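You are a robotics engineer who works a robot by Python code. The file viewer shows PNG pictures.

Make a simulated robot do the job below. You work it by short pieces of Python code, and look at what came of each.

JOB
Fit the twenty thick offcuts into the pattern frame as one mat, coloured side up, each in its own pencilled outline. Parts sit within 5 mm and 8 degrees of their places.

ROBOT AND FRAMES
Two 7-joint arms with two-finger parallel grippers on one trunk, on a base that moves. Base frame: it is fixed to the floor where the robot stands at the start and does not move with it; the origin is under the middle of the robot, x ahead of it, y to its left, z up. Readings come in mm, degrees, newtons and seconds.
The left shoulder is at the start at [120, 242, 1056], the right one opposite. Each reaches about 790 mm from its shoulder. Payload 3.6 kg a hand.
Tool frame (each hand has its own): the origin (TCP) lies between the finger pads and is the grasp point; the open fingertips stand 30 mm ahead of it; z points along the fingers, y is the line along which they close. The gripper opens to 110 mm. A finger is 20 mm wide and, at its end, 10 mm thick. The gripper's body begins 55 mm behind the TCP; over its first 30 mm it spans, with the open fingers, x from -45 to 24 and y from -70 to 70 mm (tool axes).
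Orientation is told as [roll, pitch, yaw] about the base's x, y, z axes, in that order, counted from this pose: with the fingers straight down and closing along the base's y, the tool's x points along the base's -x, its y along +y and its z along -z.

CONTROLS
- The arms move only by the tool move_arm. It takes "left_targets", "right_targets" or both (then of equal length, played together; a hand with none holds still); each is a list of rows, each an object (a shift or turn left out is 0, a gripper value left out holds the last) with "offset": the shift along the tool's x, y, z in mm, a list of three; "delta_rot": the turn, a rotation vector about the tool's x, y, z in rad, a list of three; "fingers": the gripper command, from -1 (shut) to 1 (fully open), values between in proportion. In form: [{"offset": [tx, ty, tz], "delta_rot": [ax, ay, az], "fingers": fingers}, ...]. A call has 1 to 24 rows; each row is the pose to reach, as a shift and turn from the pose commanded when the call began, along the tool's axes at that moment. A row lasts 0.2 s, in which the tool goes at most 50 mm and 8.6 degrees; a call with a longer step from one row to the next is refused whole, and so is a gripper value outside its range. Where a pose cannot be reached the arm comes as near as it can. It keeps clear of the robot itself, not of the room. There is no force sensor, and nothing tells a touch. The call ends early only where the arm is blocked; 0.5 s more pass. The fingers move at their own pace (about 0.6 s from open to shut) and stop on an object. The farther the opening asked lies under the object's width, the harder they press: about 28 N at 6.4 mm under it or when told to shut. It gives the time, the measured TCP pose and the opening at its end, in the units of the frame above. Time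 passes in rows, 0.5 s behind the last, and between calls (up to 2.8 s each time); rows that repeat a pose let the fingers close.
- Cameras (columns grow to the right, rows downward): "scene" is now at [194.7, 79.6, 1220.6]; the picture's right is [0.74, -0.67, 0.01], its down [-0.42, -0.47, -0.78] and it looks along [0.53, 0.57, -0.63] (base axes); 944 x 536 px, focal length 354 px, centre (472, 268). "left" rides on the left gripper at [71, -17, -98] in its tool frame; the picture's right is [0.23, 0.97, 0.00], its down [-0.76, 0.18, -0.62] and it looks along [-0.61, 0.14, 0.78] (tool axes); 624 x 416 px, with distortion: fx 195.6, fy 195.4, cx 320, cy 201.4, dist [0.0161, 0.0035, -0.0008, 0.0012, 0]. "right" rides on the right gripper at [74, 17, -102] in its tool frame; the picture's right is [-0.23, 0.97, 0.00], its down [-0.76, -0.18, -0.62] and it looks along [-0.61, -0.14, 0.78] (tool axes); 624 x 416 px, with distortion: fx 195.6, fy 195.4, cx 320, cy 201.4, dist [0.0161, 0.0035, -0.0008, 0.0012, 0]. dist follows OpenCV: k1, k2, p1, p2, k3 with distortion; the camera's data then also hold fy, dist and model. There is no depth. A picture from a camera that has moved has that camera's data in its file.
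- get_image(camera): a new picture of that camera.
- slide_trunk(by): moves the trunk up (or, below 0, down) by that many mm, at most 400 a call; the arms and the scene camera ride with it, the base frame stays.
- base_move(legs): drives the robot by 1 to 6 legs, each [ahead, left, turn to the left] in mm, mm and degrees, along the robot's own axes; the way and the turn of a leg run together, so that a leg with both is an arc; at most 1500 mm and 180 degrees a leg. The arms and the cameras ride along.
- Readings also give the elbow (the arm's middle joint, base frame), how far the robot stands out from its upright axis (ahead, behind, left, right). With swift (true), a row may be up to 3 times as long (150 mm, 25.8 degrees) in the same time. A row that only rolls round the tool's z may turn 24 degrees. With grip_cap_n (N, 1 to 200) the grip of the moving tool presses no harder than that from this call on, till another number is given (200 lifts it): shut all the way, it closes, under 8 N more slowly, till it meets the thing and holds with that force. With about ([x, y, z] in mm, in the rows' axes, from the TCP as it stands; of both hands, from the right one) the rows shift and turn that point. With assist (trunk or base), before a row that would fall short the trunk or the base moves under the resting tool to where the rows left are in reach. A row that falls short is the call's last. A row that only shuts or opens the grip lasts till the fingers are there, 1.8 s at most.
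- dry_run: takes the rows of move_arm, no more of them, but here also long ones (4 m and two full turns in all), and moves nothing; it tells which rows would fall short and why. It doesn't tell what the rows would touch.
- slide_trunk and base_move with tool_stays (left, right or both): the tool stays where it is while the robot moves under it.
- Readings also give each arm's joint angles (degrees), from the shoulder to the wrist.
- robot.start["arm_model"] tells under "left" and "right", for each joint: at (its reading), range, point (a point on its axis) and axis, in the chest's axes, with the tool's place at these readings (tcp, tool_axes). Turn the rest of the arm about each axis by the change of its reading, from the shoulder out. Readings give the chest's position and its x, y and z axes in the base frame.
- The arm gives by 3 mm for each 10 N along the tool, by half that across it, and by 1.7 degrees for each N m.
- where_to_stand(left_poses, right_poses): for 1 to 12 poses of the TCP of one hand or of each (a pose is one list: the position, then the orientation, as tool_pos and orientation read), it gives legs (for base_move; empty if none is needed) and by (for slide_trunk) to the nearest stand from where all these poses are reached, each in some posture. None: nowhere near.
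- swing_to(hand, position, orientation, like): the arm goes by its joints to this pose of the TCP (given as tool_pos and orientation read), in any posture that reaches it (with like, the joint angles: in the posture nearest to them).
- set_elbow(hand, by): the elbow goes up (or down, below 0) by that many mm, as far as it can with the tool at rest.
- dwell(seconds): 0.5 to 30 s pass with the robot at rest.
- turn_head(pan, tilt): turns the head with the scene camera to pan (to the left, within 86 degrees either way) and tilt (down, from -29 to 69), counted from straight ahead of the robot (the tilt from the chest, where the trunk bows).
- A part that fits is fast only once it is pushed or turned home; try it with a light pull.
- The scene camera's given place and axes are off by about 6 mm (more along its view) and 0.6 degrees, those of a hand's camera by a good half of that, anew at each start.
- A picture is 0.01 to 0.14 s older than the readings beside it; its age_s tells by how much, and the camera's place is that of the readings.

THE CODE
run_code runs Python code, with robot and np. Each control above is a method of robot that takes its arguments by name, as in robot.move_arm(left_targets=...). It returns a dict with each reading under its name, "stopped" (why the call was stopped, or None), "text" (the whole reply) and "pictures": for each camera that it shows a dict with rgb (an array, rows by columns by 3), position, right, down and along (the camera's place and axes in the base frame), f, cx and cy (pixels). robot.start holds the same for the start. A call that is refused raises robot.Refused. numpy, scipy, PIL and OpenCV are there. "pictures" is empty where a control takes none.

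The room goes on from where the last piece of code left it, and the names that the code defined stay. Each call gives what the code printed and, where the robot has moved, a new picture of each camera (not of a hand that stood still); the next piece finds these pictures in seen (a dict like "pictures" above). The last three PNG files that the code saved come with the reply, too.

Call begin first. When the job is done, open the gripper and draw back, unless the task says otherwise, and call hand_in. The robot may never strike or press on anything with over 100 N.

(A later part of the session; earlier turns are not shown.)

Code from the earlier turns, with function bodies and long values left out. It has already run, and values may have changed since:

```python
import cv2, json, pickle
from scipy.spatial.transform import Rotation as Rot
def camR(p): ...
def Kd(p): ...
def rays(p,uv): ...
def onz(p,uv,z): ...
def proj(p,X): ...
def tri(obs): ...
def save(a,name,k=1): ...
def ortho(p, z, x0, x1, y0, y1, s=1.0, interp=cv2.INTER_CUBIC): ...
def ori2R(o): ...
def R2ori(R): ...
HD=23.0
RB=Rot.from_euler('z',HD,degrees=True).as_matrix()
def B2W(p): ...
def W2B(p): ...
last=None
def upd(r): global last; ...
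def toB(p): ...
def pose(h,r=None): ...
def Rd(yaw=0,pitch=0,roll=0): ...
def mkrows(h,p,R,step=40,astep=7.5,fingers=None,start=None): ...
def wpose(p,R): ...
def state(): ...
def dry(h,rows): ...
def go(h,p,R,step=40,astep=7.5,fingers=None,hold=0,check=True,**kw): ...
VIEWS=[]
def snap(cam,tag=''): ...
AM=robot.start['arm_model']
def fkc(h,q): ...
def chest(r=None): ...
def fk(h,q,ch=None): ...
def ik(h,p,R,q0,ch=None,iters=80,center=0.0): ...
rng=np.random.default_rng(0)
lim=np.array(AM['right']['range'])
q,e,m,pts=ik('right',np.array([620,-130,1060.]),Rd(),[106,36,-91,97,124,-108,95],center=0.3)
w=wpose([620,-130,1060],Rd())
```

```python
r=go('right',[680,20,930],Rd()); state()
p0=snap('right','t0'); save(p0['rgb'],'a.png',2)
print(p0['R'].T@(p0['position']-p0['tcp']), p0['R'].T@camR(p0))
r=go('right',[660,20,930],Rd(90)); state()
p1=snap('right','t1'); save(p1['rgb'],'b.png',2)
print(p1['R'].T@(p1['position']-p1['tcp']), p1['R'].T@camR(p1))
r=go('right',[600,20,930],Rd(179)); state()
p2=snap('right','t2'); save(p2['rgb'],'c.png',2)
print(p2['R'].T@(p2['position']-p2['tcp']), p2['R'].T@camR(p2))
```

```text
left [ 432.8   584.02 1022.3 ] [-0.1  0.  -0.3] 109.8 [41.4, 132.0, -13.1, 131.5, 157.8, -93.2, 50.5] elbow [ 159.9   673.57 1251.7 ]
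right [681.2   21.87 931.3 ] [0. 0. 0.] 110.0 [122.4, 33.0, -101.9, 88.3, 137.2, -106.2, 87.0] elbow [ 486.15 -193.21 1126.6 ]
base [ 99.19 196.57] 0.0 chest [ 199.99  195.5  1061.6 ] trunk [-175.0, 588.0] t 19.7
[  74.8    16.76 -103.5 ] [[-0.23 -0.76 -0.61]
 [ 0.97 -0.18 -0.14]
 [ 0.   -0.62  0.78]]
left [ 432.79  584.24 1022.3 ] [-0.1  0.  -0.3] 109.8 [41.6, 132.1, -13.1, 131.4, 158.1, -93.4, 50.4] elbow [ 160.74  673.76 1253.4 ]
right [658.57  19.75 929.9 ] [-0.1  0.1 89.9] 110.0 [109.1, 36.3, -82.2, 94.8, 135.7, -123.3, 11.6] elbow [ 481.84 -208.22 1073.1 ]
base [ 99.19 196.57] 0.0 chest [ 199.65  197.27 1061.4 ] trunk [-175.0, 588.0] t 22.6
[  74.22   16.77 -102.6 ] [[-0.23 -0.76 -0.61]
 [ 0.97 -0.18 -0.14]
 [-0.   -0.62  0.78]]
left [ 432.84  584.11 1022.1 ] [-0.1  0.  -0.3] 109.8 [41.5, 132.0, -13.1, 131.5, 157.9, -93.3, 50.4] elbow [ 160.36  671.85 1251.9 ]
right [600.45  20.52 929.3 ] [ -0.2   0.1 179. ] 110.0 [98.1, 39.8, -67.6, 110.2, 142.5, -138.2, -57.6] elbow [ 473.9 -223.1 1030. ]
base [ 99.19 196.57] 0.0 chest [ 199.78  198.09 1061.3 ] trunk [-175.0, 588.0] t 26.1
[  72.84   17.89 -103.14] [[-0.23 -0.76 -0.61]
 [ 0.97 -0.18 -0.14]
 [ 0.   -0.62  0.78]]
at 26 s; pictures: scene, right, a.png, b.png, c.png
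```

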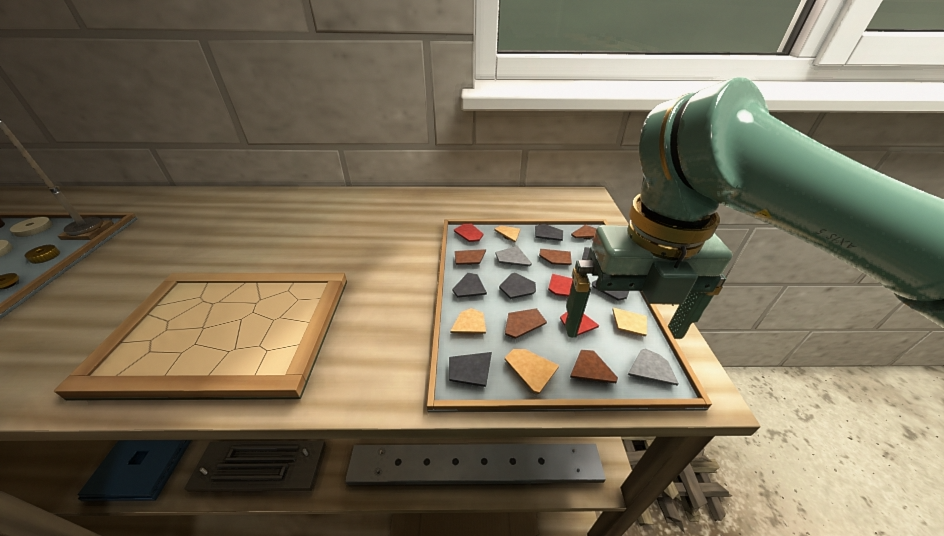

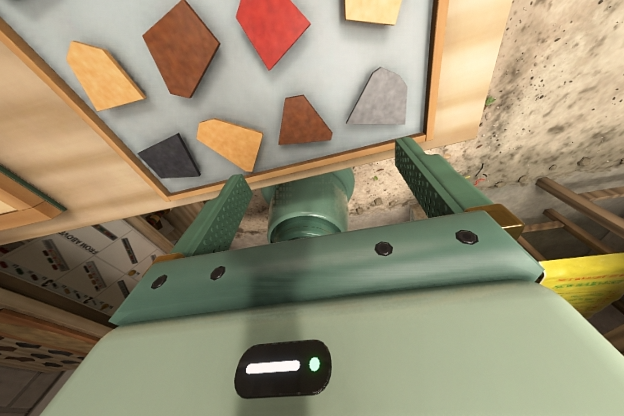

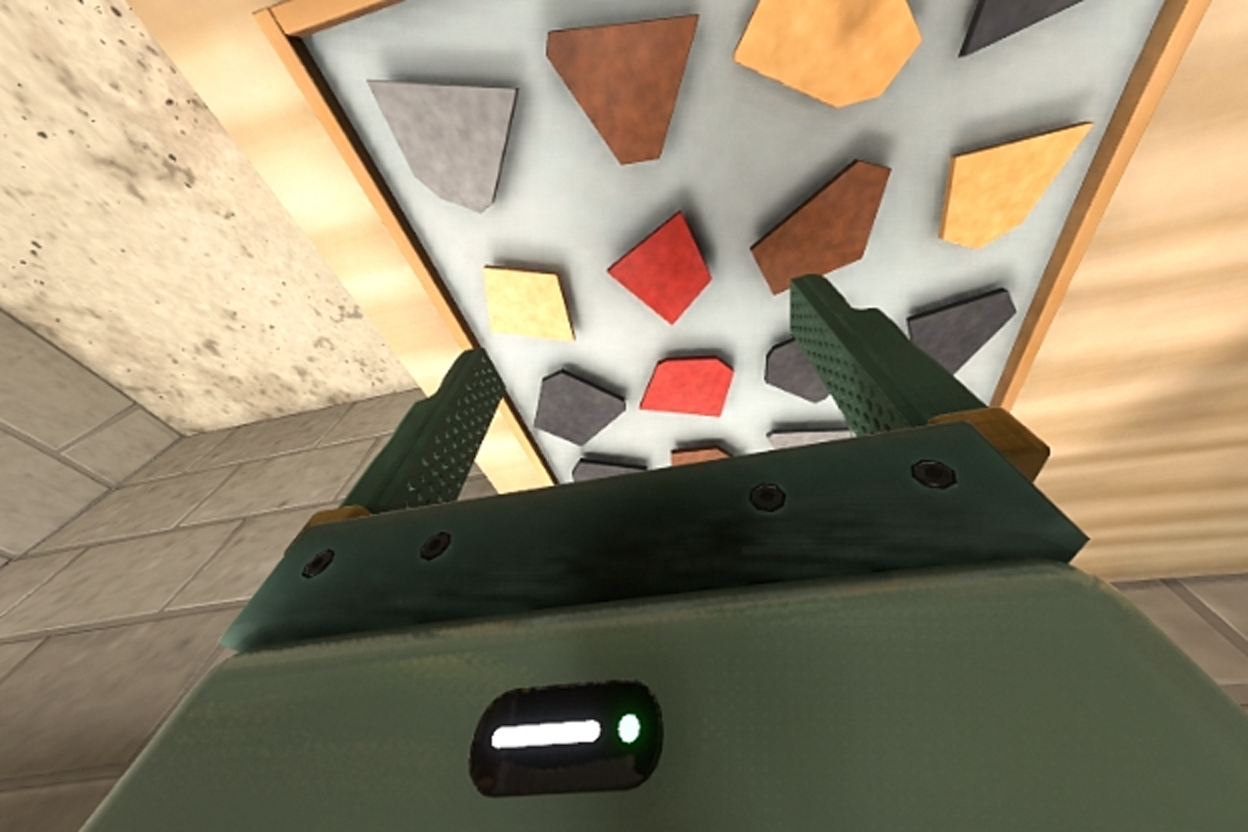

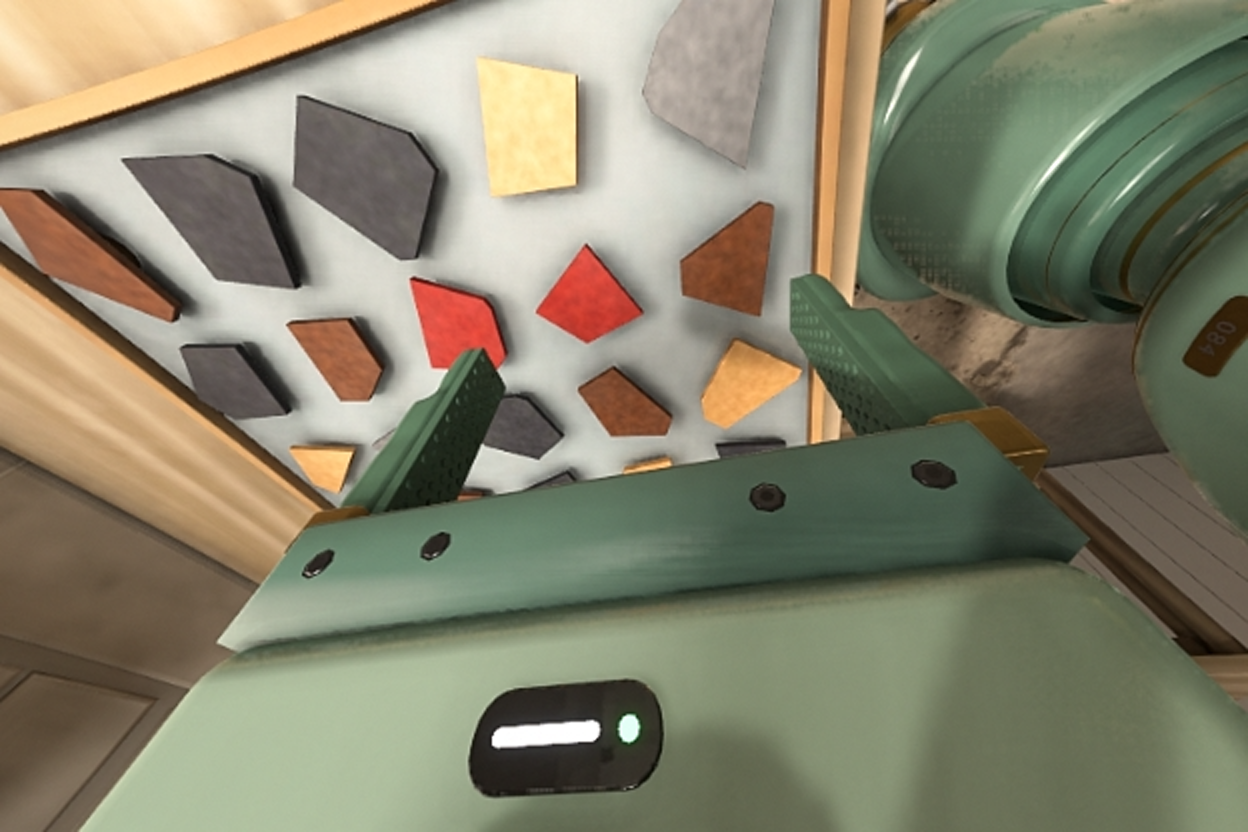

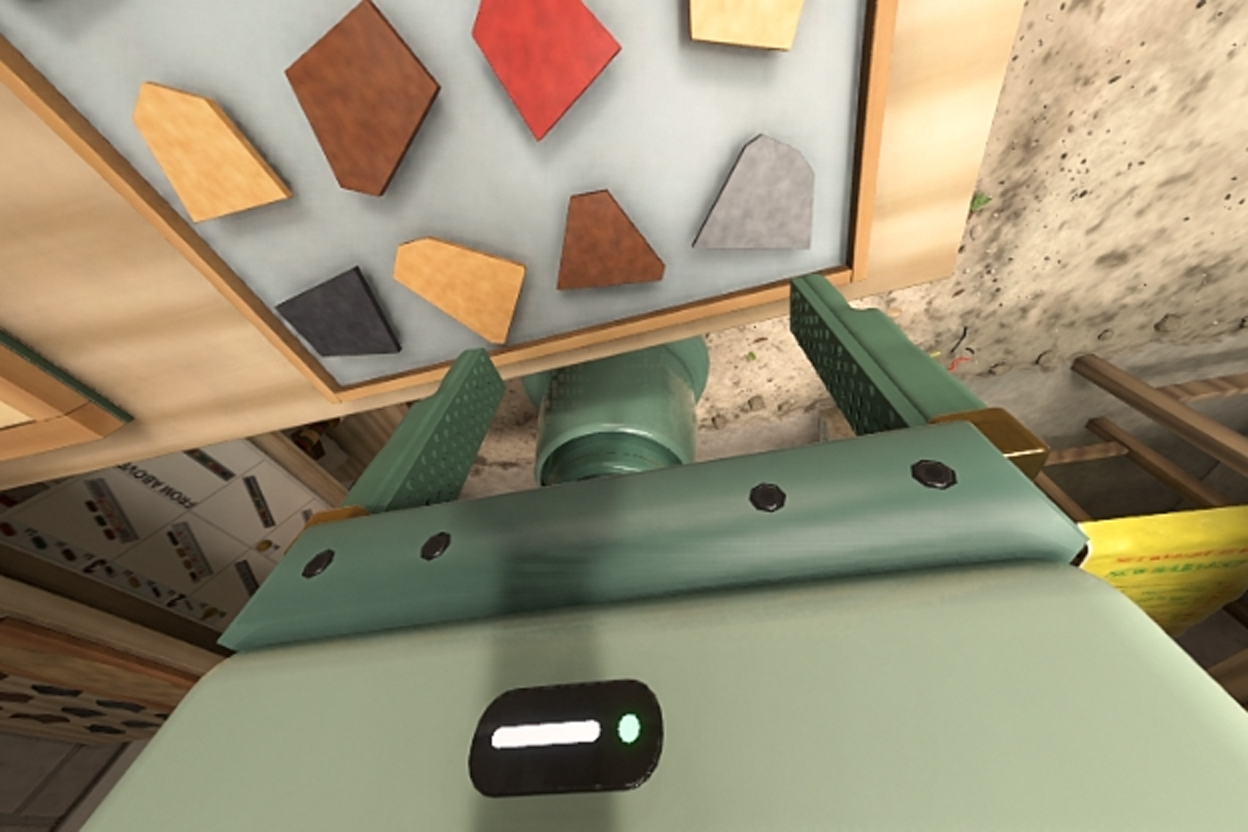

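```python
cb=W2B([last['robot x, y, heading'][0],last['robot x, y, heading'][1],0]); c0,C0=chest(); CREL=c0-cb
def chest_at(u,v,th):
    Z=Rot.from_euler('z',th,degrees=True).as_matrix()
    return np.array([u,v,0])+Z@CREL, Z@C0
QN=[106,36,-91,97,124,-108,60]
def margin(p,ch,yaw=60):
    q,e,m,pts=ik('right',np.array(p,float),Rd(yaw),QN,ch,iters=30,center=0.3)
    l=np.array(AM['right']['range'])[:6]; m=np.minimum(q[:6]-l[:,0],l[:,1]-q[:6]).min()
    return (-1 if e>3 else int(m)),int(pts[3][2])
T=[[950,-50],[950,200],[780,-50],[780,200],[610,-50],[610,200],[615,440],[615,660],[760,440],[760,660]]
print(T)
for th in (0,20,40,60):
    for v in (150,250,350,450):
        ch=chest_at(230,v,th)
        print(th,v,[margin(t+[850],ch,60+th)[0] for t in T])
r=upd(robot.dwell(seconds=1)); p=snap('right','t2b'); print(p['R'].T@(p['position']-p['tcp']), p['position']-p2['position'], p['tcp']-p2['tcp'])
# trunk and base size
print(tri([(p2,(310,200)),(p1,(500,90))]))
for z in (0,150,300): print(z,onz(p2,[(262,187),(354,180)],z))
```

```text
[[950, -50], [950, 200], [780, -50], [780, 200], [610, -50], [610, 200], [615, 440], [615, 660], [760, 440], [760, 660]]
0 150 [23, -1, 40, 21, 3, 24, -1, -1, -1, -1]
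0 250 [24, -1, 40, 39, 3, 18, -1, -1, -1, -1]
0 350 [-1, 9, 40, 40, 11, 7, 17, -1, 15, -1]
0 450 [-1, 26, 41, 40, 25, 2, 24, -1, 34, -1]
20 150 [42, 39, 23, 40, -1, 12, 8, -1, 5, -1]
20 250 [43, 43, 26, 29, -1, -1, 26, -1, 30, -1]
20 350 [44, 42, 36, 23, 6, -1, 20, 4, 40, -1]
20 450 [17, 42, 39, 24, 11, -1, 3, 23, 29, 26]
40 150 [40, 41, 13, 20, -1, -1, 38, -1, 41, -1]
40 250 [38, 41, 17, 12, -1, -1, 18, 17, 37, 16]
40 350 [38, 40, 12, 11, -1, -1, -1, 35, 21, 41]
40 450 [9, 39, 14, 17, -1, -1, -1, 23, 10, 40]
60 150 [23, 40, -1, 7, -1, -1, 18, 34, 35, 36]
60 250 [20, 36, -1, 6, -1, -1, -1, 40, 18, 41]
60 350 [27, 26, -1, 0, -1, -1, -1, 22, 6, 39]
60 450 [-1, 21, 0, -1, -1, -1, -1, 1, 1, 21]
[  72.74   17.85 -103.24] [ 0.09 -0.04  0.1 ] [ 0.18 -0.08  0.  ]
(array([136.2 , 185.32, 328.37]), [array([0.3, 2.2]), array([-4.4,  0.1])])
0 [[ 79.45 536.25   0.  ]
 [ -9.15 -40.08   0.  ]]
150 [[165.65 458.49 150.  ]
 [ 89.92 -34.11 150.  ]]
300 [[251.85 380.73 300.  ]
 [188.99 -28.14 300.  ]]
at 27 s; pictures: scene
```

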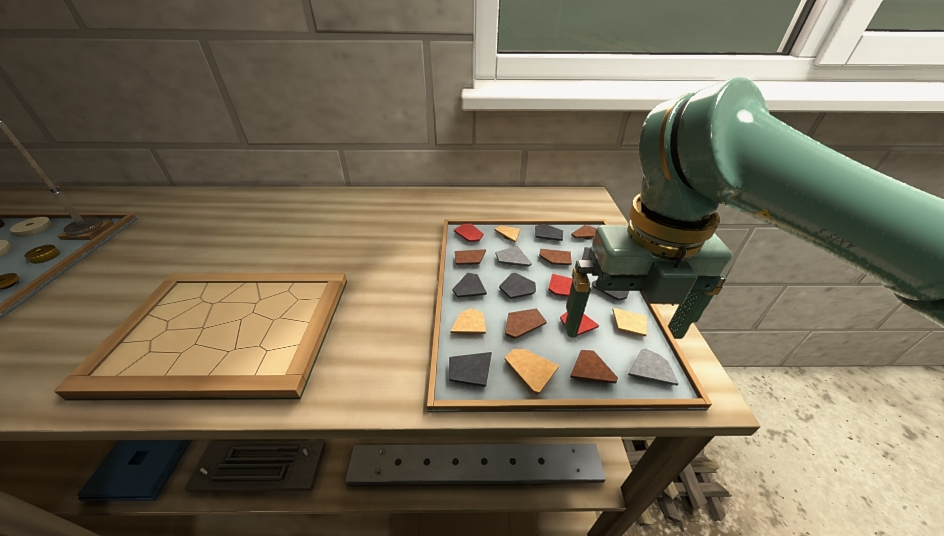

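```python
h2=lambda x,y:((x+.5)/2-.5,(y+.5)/2-.5)
print(tri([(p0,h2(681,211)),(p1,h2(643,312)),(p2,h2(540,141))]))
print(tri([(p0,h2(608,270)),(p1,h2(586,243)),(p2,h2(621,47))]))
print(tri([(p0,h2(517,88)),(p1,h2(745,167)),(p2,h2(693,247))]))
print(tri([(p0,h2(697,15)),(p1,h2(760,316)),(p2,h2(557,290))]))
for i,(P,yaw) in enumerate([([640,110,900],170),([700,110,900],120),([660,170,900],80),([700,140,890],30),([670,120,900],0),([660,0,890],0),([680,-10,890],-50),([740,60,900],0),([740,-20,900],20)]):
    go('right',P,Rd(yaw)); p=snap('right','tn%d'%i); print(i,last['right_joint angles'],p['R'].T@(p['position']-p['tcp']))
def sheet(ps,name,n=3):
    ims=[p['rgb'] if isinstance(p,dict) else p for p in ps]
    while len(ims)%n: ims.append(np.zeros_like(ims[0]))
    save(np.vstack([np.hstack(ims[i:i+n]) for i in range(0,len(ims),n)]),name)
sheet([v['rgb'][:280] for v in VIEWS[-9:]],'a.png')
```

```text
(array([663.81,  51.04, 804.29]), [array([3.4, 2.4]), array([ 0.7, -0.4]), array([3.7, 1.6])])
(array([685.99,   3.78, 802.68]), [array([3.4, 1.9]), array([ 0.7, -0.3]), array([4.4, 2.1])])
(array([596.71, -13.03, 804.65]), [array([5.1, 3.3]), array([ 0.9, -0.5]), array([3.1, 1.5])])
(array([592.85,  69.48, 807.12]), [array([5. , 4.5]), array([ 1. , -0.3]), array([3.5, 1. ])])
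0 [97.6, 22.8, -71.9, 94.8, 132.5, -133.7, -50.9] [  72.12   18.6  -103.09]
1 [102.9, 17.7, -78.0, 76.6, 127.7, -124.3, -18.8] [  73.47   17.74 -100.6 ]
2 [109.3, 13.1, -88.2, 82.0, 129.4, -112.8, 25.7] [  73.89   17.63 -101.61]
3 [113.6, 13.6, -97.3, 73.3, 131.7, -105.4, 62.1] [  73.03   15.94 -102.25]
4 [119.9, 19.3, -103.7, 84.9, 133.8, -98.7, 93.1] [  75.64   18.27 -101.77]
5 [119.7, 38.9, -104.3, 95.9, 130.6, -99.9, 85.4] [  71.72   17.53 -103.09]
6 [125.6, 35.8, -113.8, 90.9, 133.3, -93.3, 128.1] [  74.14   16.26 -101.99]
7 [115.6, 19.4, -100.7, 66.0, 134.7, -105.4, 78.3] [  74.28   16.87 -102.46]
8 [113.1, 31.3, -95.5, 71.4, 131.3, -109.2, 54.5] [  73.73   16.21 -102.96]
at 41 s; pictures: scene, right, a.png
```

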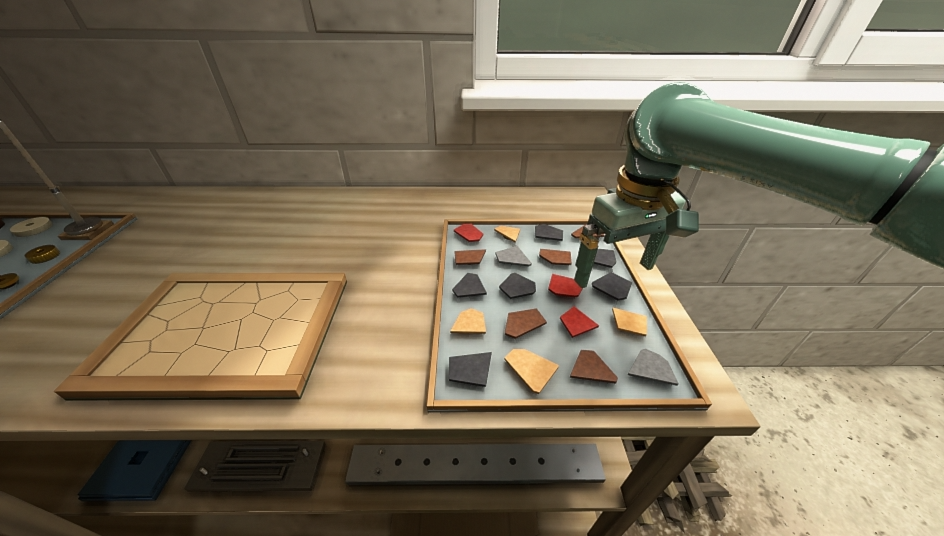

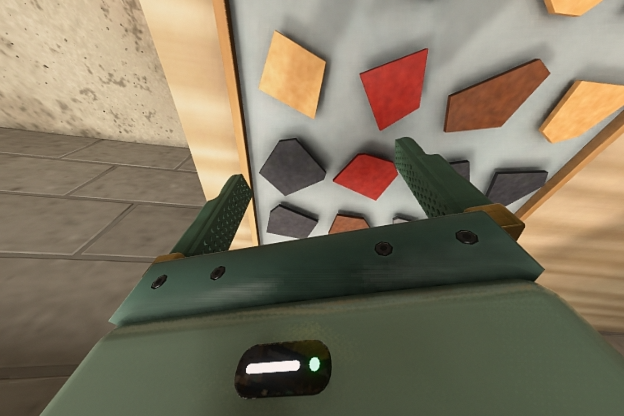

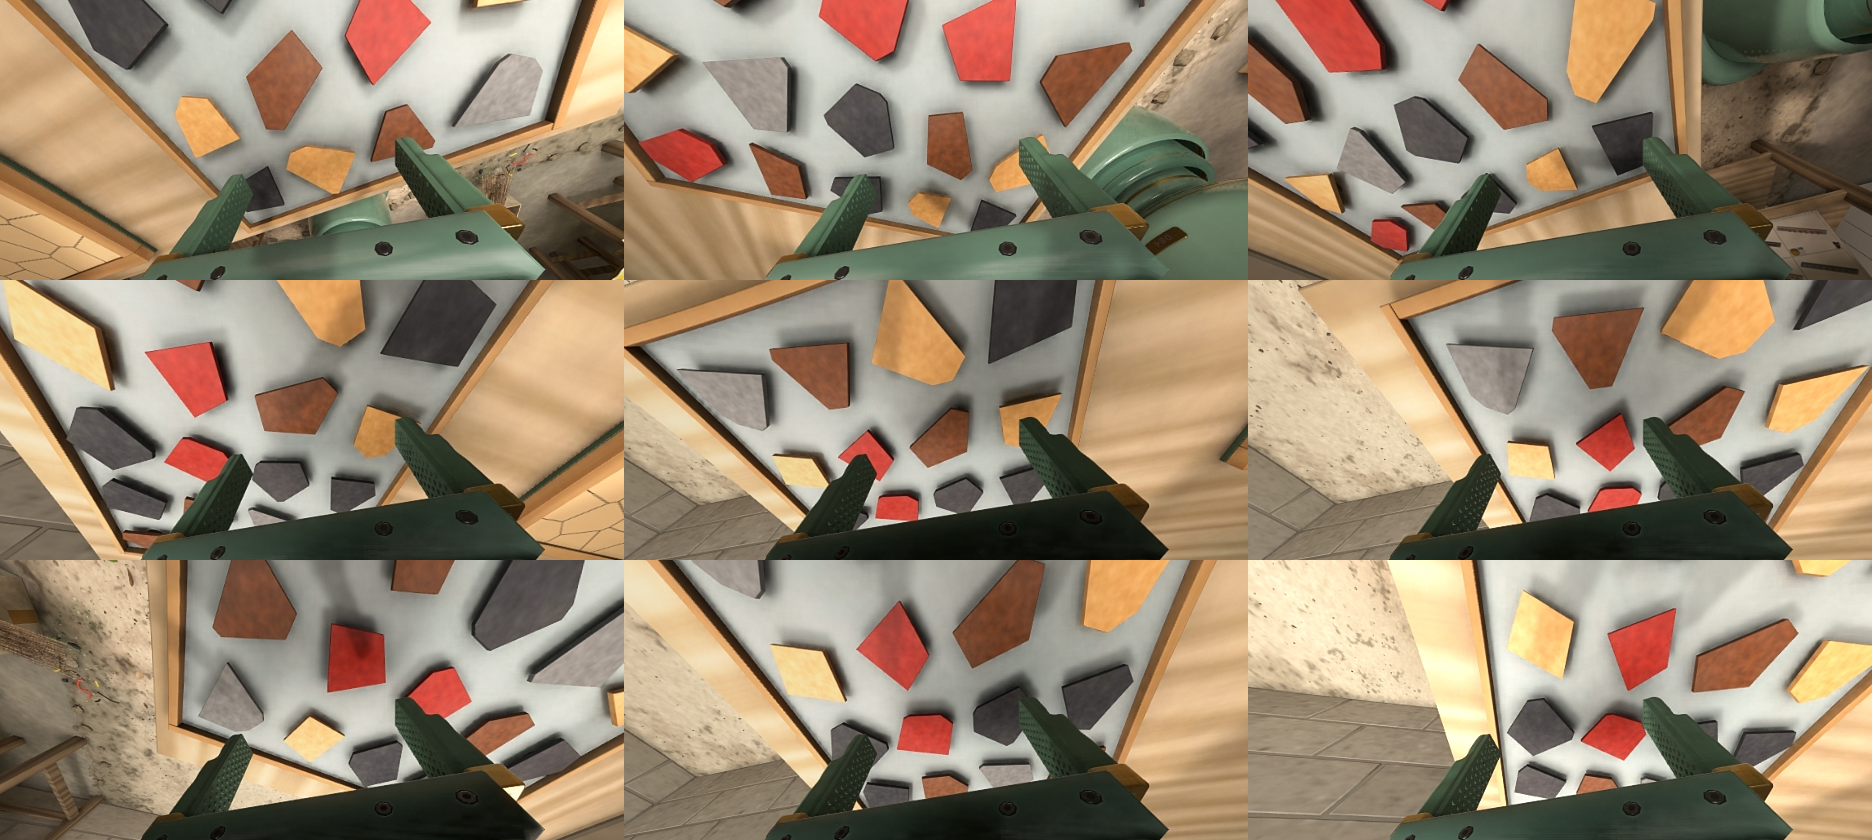

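```python
def basepose():
    b=last['robot x, y, heading']; p=W2B([b[0],b[1],0]); return np.array([p[0],p[1],b[2]-HD])
def drive(u,v,th,**kw):
    b=basepose(); Z=Rot.from_euler('z',b[2],degrees=True).as_matrix()
    d=Z.T@np.array([u-b[0],v-b[1],0]); legs=[]
    if np.hypot(d[0],d[1])>8: legs.append([float(d[0]),float(d[1]),0.])
    if abs(th-b[2])>1.5: legs.append([0.,0.,float(th-b[2])])
    if legs: r=upd(robot.base_move(legs=legs,**kw))
    return basepose()
go('right',[700,0,930],Rd(20))
print(drive(220,220,15)); print(last['text'])
for i,(P,yaw) in enumerate([([830,130,900],0),([830,10,900],0),([910,130,900],10),([910,0,900],0),([900,60,900],-50),([880,170,900],80),([880,60,900],90),([800,60,900],140),([800,140,900],160)]):
    go('right',P,Rd(yaw)); p=snap('right','tf%d'%i); print(i,last['right_joint angles'],p['R'].T@(p['position']-p['tcp']))
sheet([v['rgb'][:280] for v in VIEWS[-9:]],'a.png')
```

```text
[219.16 218.65  14.8 ]
time_s: 44.9
left_tool_pos: [140.9, 799.4, 1021.1]
left_orientation: [-0.1, 0.1, 37.9]
left_gripper_width: 109.8
left_joint angles: [41.4, 132.0, -13.1, 131.5, 157.8, -93.2, 50.4]
left_elbow: [-133.5, 704.2, 1253.7]
right_tool_pos: [711.3, 504.5, 929.5]
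right_orientation: [-0.1, 0.0, 58.2]
right_gripper_width: 110.0
right_joint angles: [118.5, 34.1, -97.0, 83.5, 135.9, -110.9, 64.6]
right_elbow: [664.8, 217.9, 1109.6]
trunk travel left (down, up): [-175.0, 588.0]
robot x, y, heading: [116.3, 286.9, 37.8]
stands out: [654.0, 293.0, 555.0, 463.0]
chest position: [196.5, 352.5, 1060.6]
chest axes: [[0.7562, 0.5906, -0.2818], [-0.6154, 0.7882, 0.0003], [0.2223, 0.1732, 0.9595]]
head pan, tilt: [-0.1, 39.9]
OFF [2.82 1.33 1.1 ] 0.3 , -300.0]
trunk travel left (down, up): [-175.0, 588.0]
robot x, y, heading: [116.3, 287.0, 37.7]
stands out: [620.0, 293.0, 555.0, 514.0]
chest position: [196.1, 352.7, 1060.6]
chest axes: [[0.7568, 0.5898, -0.2817], [-0.6147, 0.7887, -0.0001], [0.2221, 0.1732, 0.9595]]
head pan, tilt: [-0.1, 39.9]
Traceback (most recent call last):
  File "code13", line 14, in <module>
    go('right',P,Rd(yaw)); p=snap('right','tf%d'%i); print(i,last['right_joint angles'],p['R'].T@(p['position']-p['tcp']))
    ~~^^^^^^^^^^^^^^^^^^^
  File "code6", line 15, in go
    if check: raise RuntimeError('pose not reached')
              ^^^^^^^^^^^^^^^^^^^^^^^^^^^^^^^^^^^^^^
RuntimeError: pose not reached
at 46 s; pictures: scene, right, left
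```

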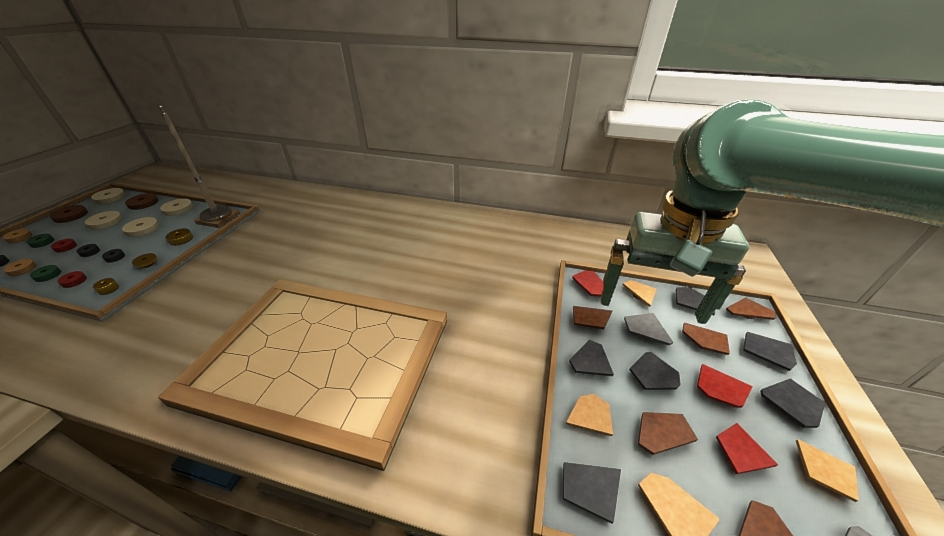

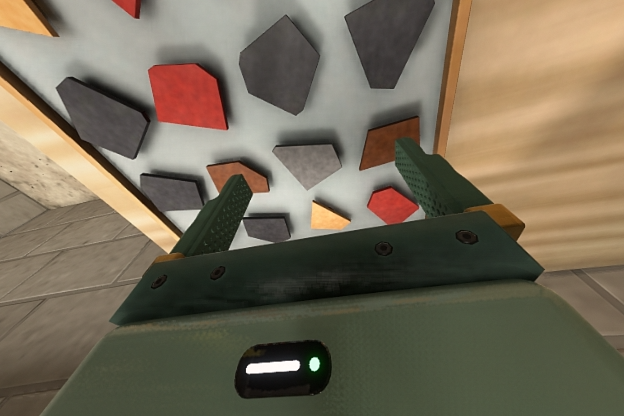

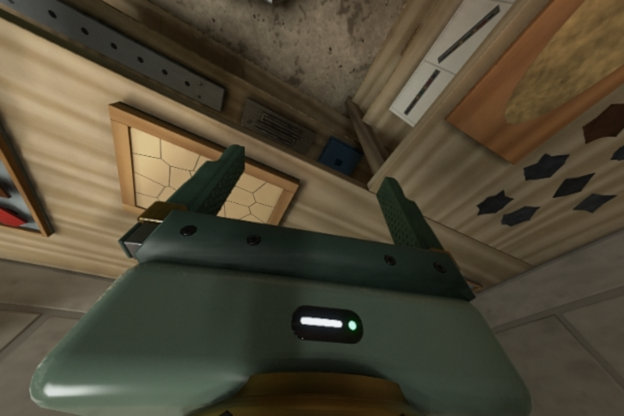

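```python
def go(h,p,R,step=40,astep=7.5,fingers=None,hold=0,check=True,**kw):
    for it in range(6):
        rows=mkrows(h,p,R,step,astep,fingers)
        more=len(rows)>24
        rows=rows[:24]
        if not more: rows=(rows+[rows[-1]]*hold)[:24]
        r=upd(robot.move_arm(**{h+'_targets':rows},**kw))
        if r.get('stopped') or not more or 'out of reach' in r['text']: break
    q,Q=pose(h); e=np.linalg.norm(q-p); ea=np.degrees(Rot.from_matrix(Q.T@R).magnitude())
    if e>5 or ea>2 or r.get('stopped'):
        print('OFF',q-p,round(ea,1), [l for l in r['text'].split('\n') if 'hand' in l or 'allow' in l])
        if check: raise RuntimeError('pose not reached')
    return r
for i,(P,yaw) in enumerate([([830,130,900],0),([830,10,900],0),([910,130,900],10),([910,0,900],0),([900,60,900],-50),([880,170,900],80),([880,60,900],90),([800,60,900],140),([800,140,900],160)]):
    go('right',P,Rd(yaw)); p=snap('right','tf%d'%i); print(i,last['right_joint angles'],p['R'].T@(p['position']-p['tcp']))
sheet([v['rgb'][:280] for v in VIEWS[-9:]],'a.png')
```

```text
0 [121.3, 45.4, -104.8, 96.7, 131.5, -102.0, 96.1] [  74.09   18.57 -102.06]
1 [121.8, 62.6, -104.4, 100.0, 130.9, -107.0, 84.9] [  74.15   17.53 -103.03]
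2 [116.1, 35.9, -100.4, 71.1, 133.1, -107.4, 73.7] [  75.03   16.86 -102.23]
3 [116.6, 52.8, -101.8, 75.2, 131.3, -107.0, 70.4] [  73.42   17.14 -103.71]
4 [121.9, 45.2, -110.7, 76.8, 134.2, -101.0, 125.6] [  75.26   17.69 -102.53]
5 [109.2, 34.3, -87.8, 77.8, 130.0, -115.8, 16.8] [  74.57   18.34 -101.41]
6 [106.0, 51.0, -83.4, 86.1, 129.0, -117.6, -0.4] [  75.05   19.94 -102.03]
7 [101.1, 59.4, -76.7, 107.4, 132.9, -123.4, -34.3] [  72.2    17.51 -103.22]
8 [100.8, 45.8, -75.9, 102.7, 133.2, -126.0, -44.5] [  73.49   18.7  -101.92]
at 60 s; pictures: scene, right, a.png
```

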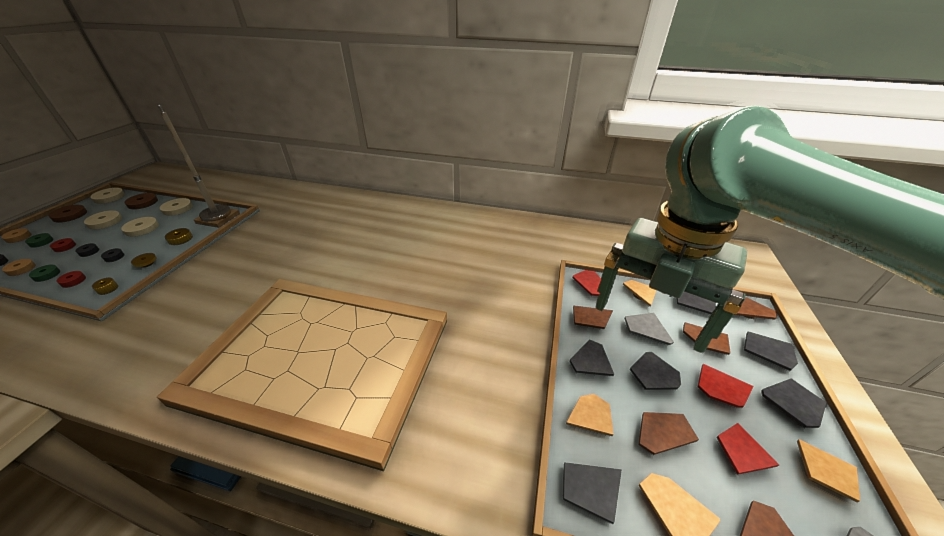

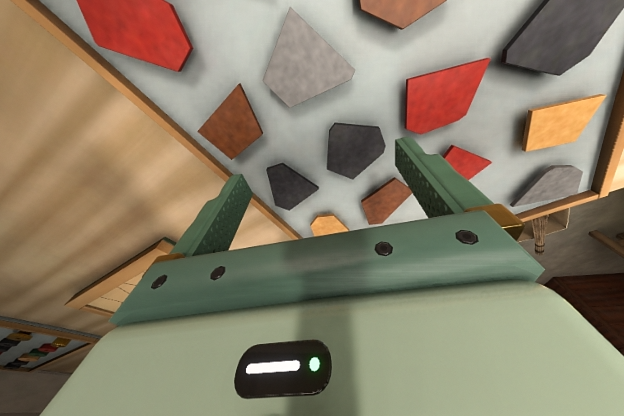

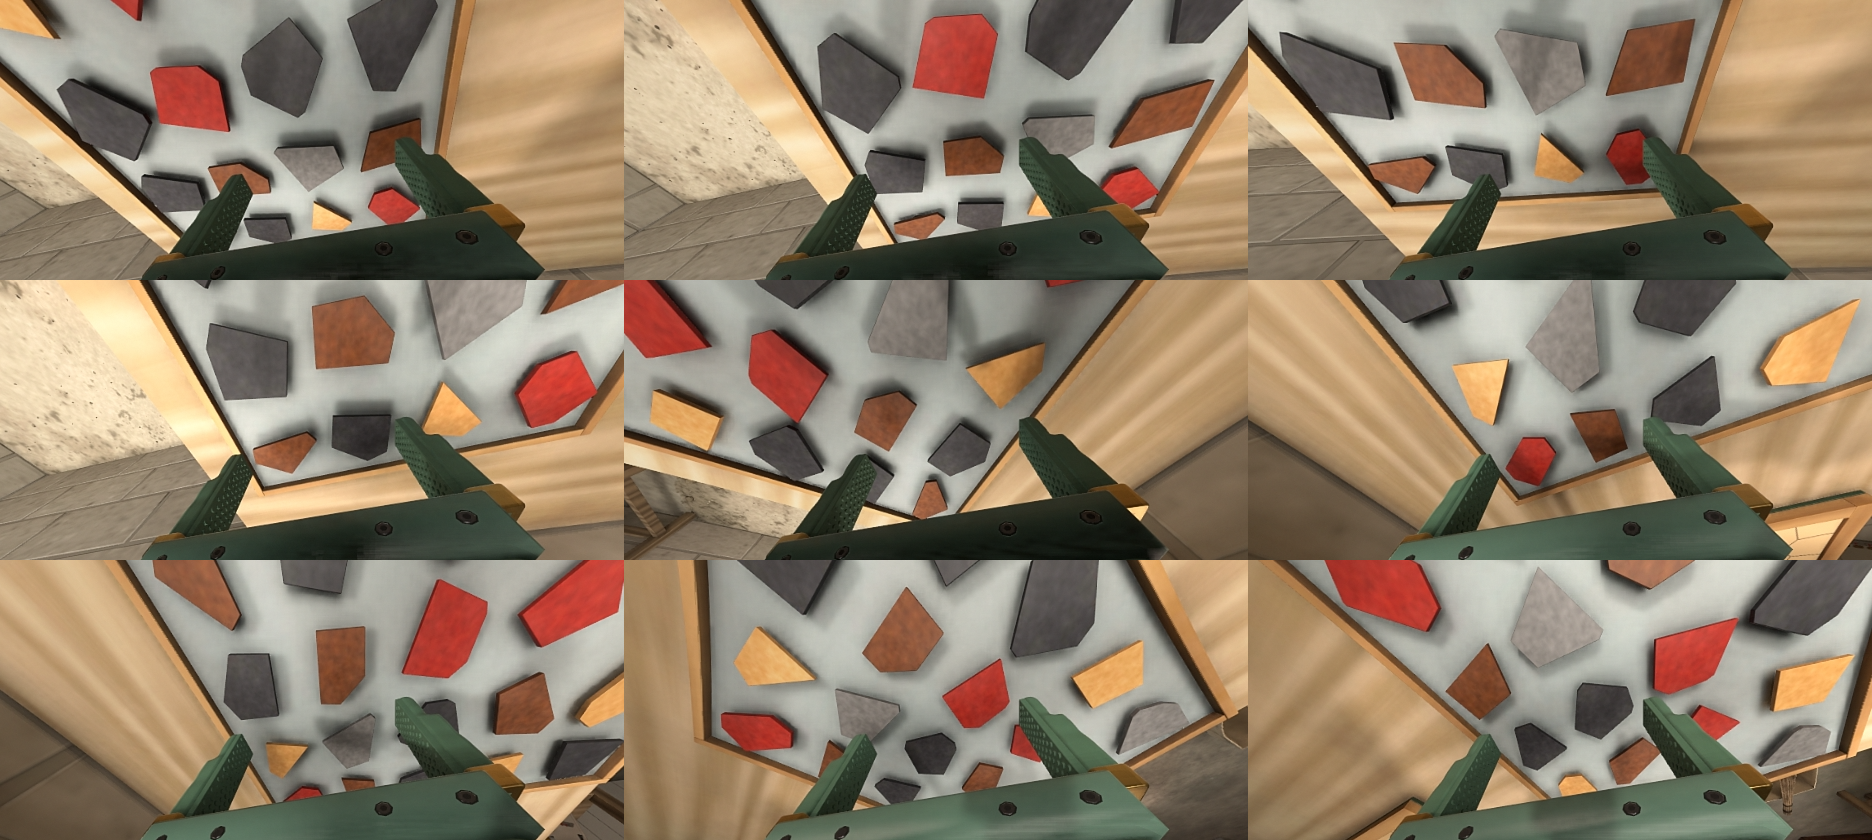

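```python
go('right',[800,140,950],Rd(60))
print(drive(220,380,40))
go('right',[700,550,950],Rd(40)); p=snap('right','f0')
for i,(P,yaw) in enumerate([([700,490,910],0),([700,610,910],0),([780,490,910],0),([780,610,910],0),([720,620,910],90),([660,520,910],90),([630,570,910],160),([690,500,910],-30)]):
    go('right',P,Rd(yaw)); p=snap('right','f%d'%(i+1)); print(i,last['right_joint angles'],p['R'].T@(p['position']-p['tcp']))
sheet([v['rgb'][:280] for v in VIEWS[-9:]],'a.png')
save(VIEWS[-8]['rgb'][:280],'b.png',3)
```

```text
[223.37 378.3   41.4 ]
0 [139.8, 55.1, -119.2, 128.6, 132.0, -92.8, 135.5] [  74.85   16.99 -100.56]
1 [132.6, 32.8, -115.2, 107.0, 134.9, -89.4, 134.5] [  75.04   17.02 -102.72]
2 [136.3, 57.6, -118.6, 113.9, 132.9, -97.0, 121.8] [  73.82   17.5  -101.77]
3 [129.3, 35.2, -114.9, 93.2, 136.3, -94.2, 121.3] [  72.98   16.64 -102.67]
4 [118.0, 36.0, -96.8, 102.5, 132.4, -106.4, 51.0] [  75.9    17.09 -102.86]
5 [122.9, 49.8, -98.8, 130.2, 133.0, -103.9, 63.0] [  75.75   16.23 -102.27]
6 [111.6, 38.3, -86.6, 123.8, 135.1, -113.9, 4.1] [  73.66   16.95 -102.63]
7 [87.7, 51.7, -58.4, 129.2, 147.1, -142.8, -158.3] [  75.38   17.61 -102.54]
at 84 s; pictures: scene, right, left, a.png, b.png
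```

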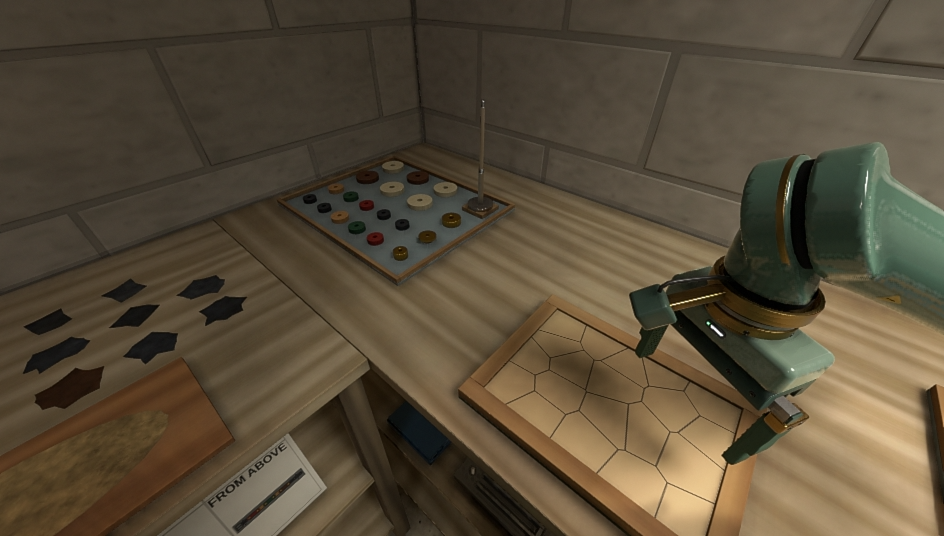

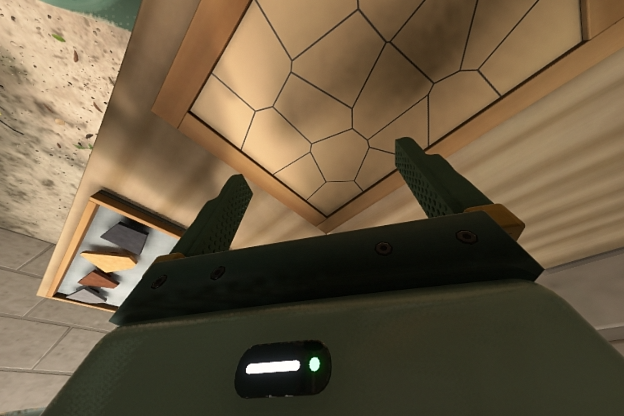

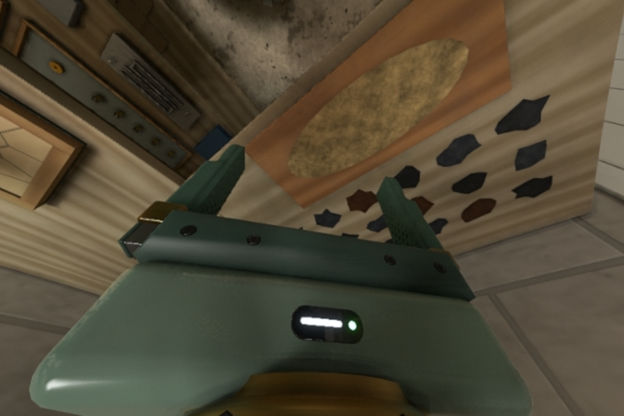

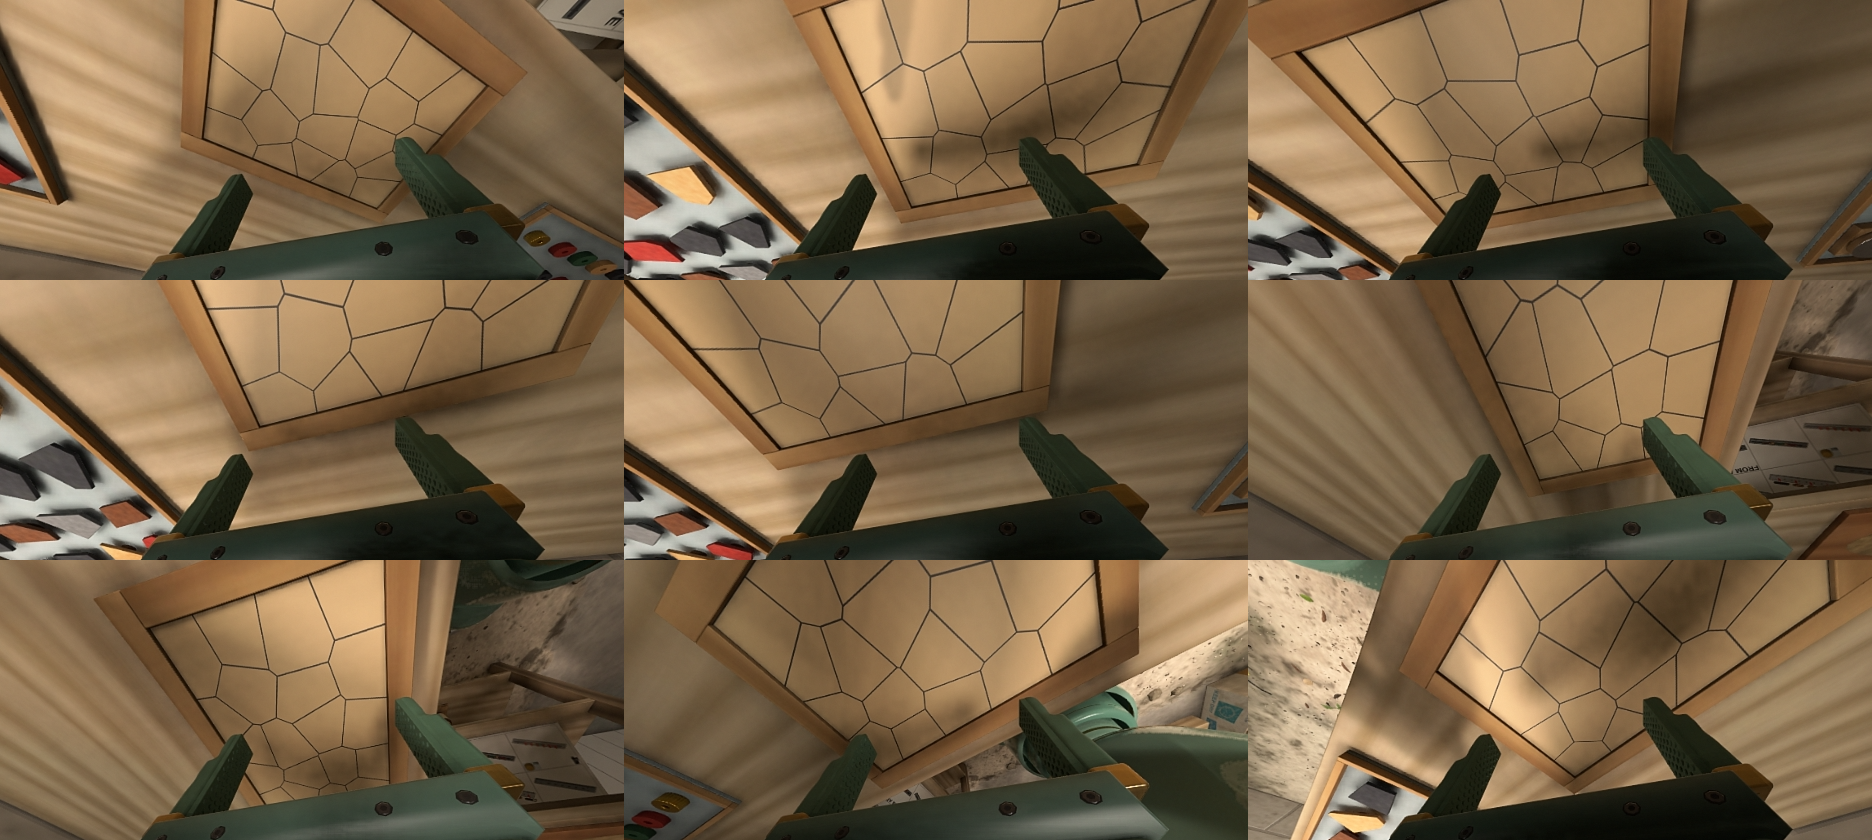

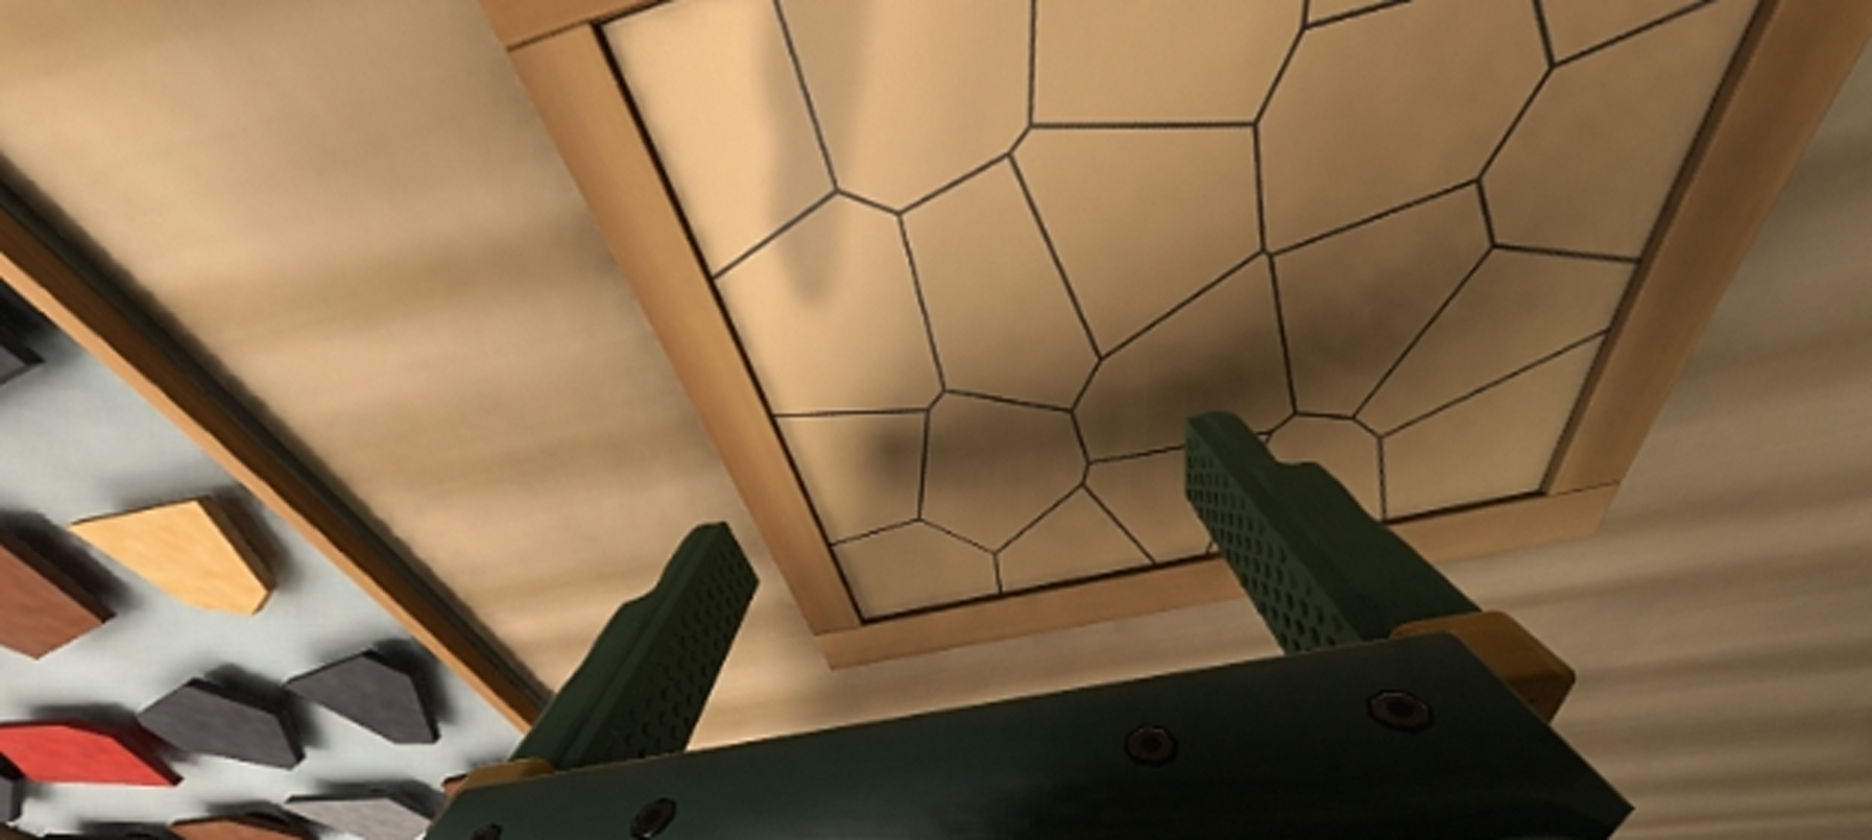

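```python
V={v['tag']:v for v in VIEWS}
print(tri([(V['f1'],(421.7,84)),(V['f2'],(287,117)),(V['f6'],(276,158)),(V['f7'],(276,108)),(V['f8'],(388,42))]))
pickle.dump(VIEWS,open('views.pkl','wb'))
# gripper mask for the right camera with open fingers
def gmask_open():
    m=np.ones((416,624),np.uint8)
    cv2.fillPoly(m,[np.array([(30,416),(105,325),(140,268),(152,252),(168,248),(200,197),(228,171),(246,170),(257,190),(236,246),(428,212),(391,166),(391,135),(412,133),(432,149),(444,152),(482,200),(502,200),(529,222),(525,245),(550,268),(545,282),(624,365),(624,416)],np.int32)],0)
    return m
GM=gmask_open()
def orthom(p,z,box,s,mask=None):
    q=dict(p); im=ortho(q,z,*box,s); q['rgb']=(GM if mask is None else mask)*255
    m=ortho(q,z,*box,s,cv2.INTER_NEAREST)>0
    return im,m
box=(540,810,380,730)
ims=[]
for t in ('f0','f1','f6','f7'):
    im,m=orthom(V[t],810,box,2.5); ims.append(im*m[...,None])
sheet(ims,'a.png',2)
```

```text
(array([682.04, 577.15, 804.84]), [array([-17.5,  16.7]), array([0.4, 9.4]), array([37.3, 26.7]), array([  7.5, -14.8]), array([-8.8, 25.8])])
at 84 s; pictures: a.png
```

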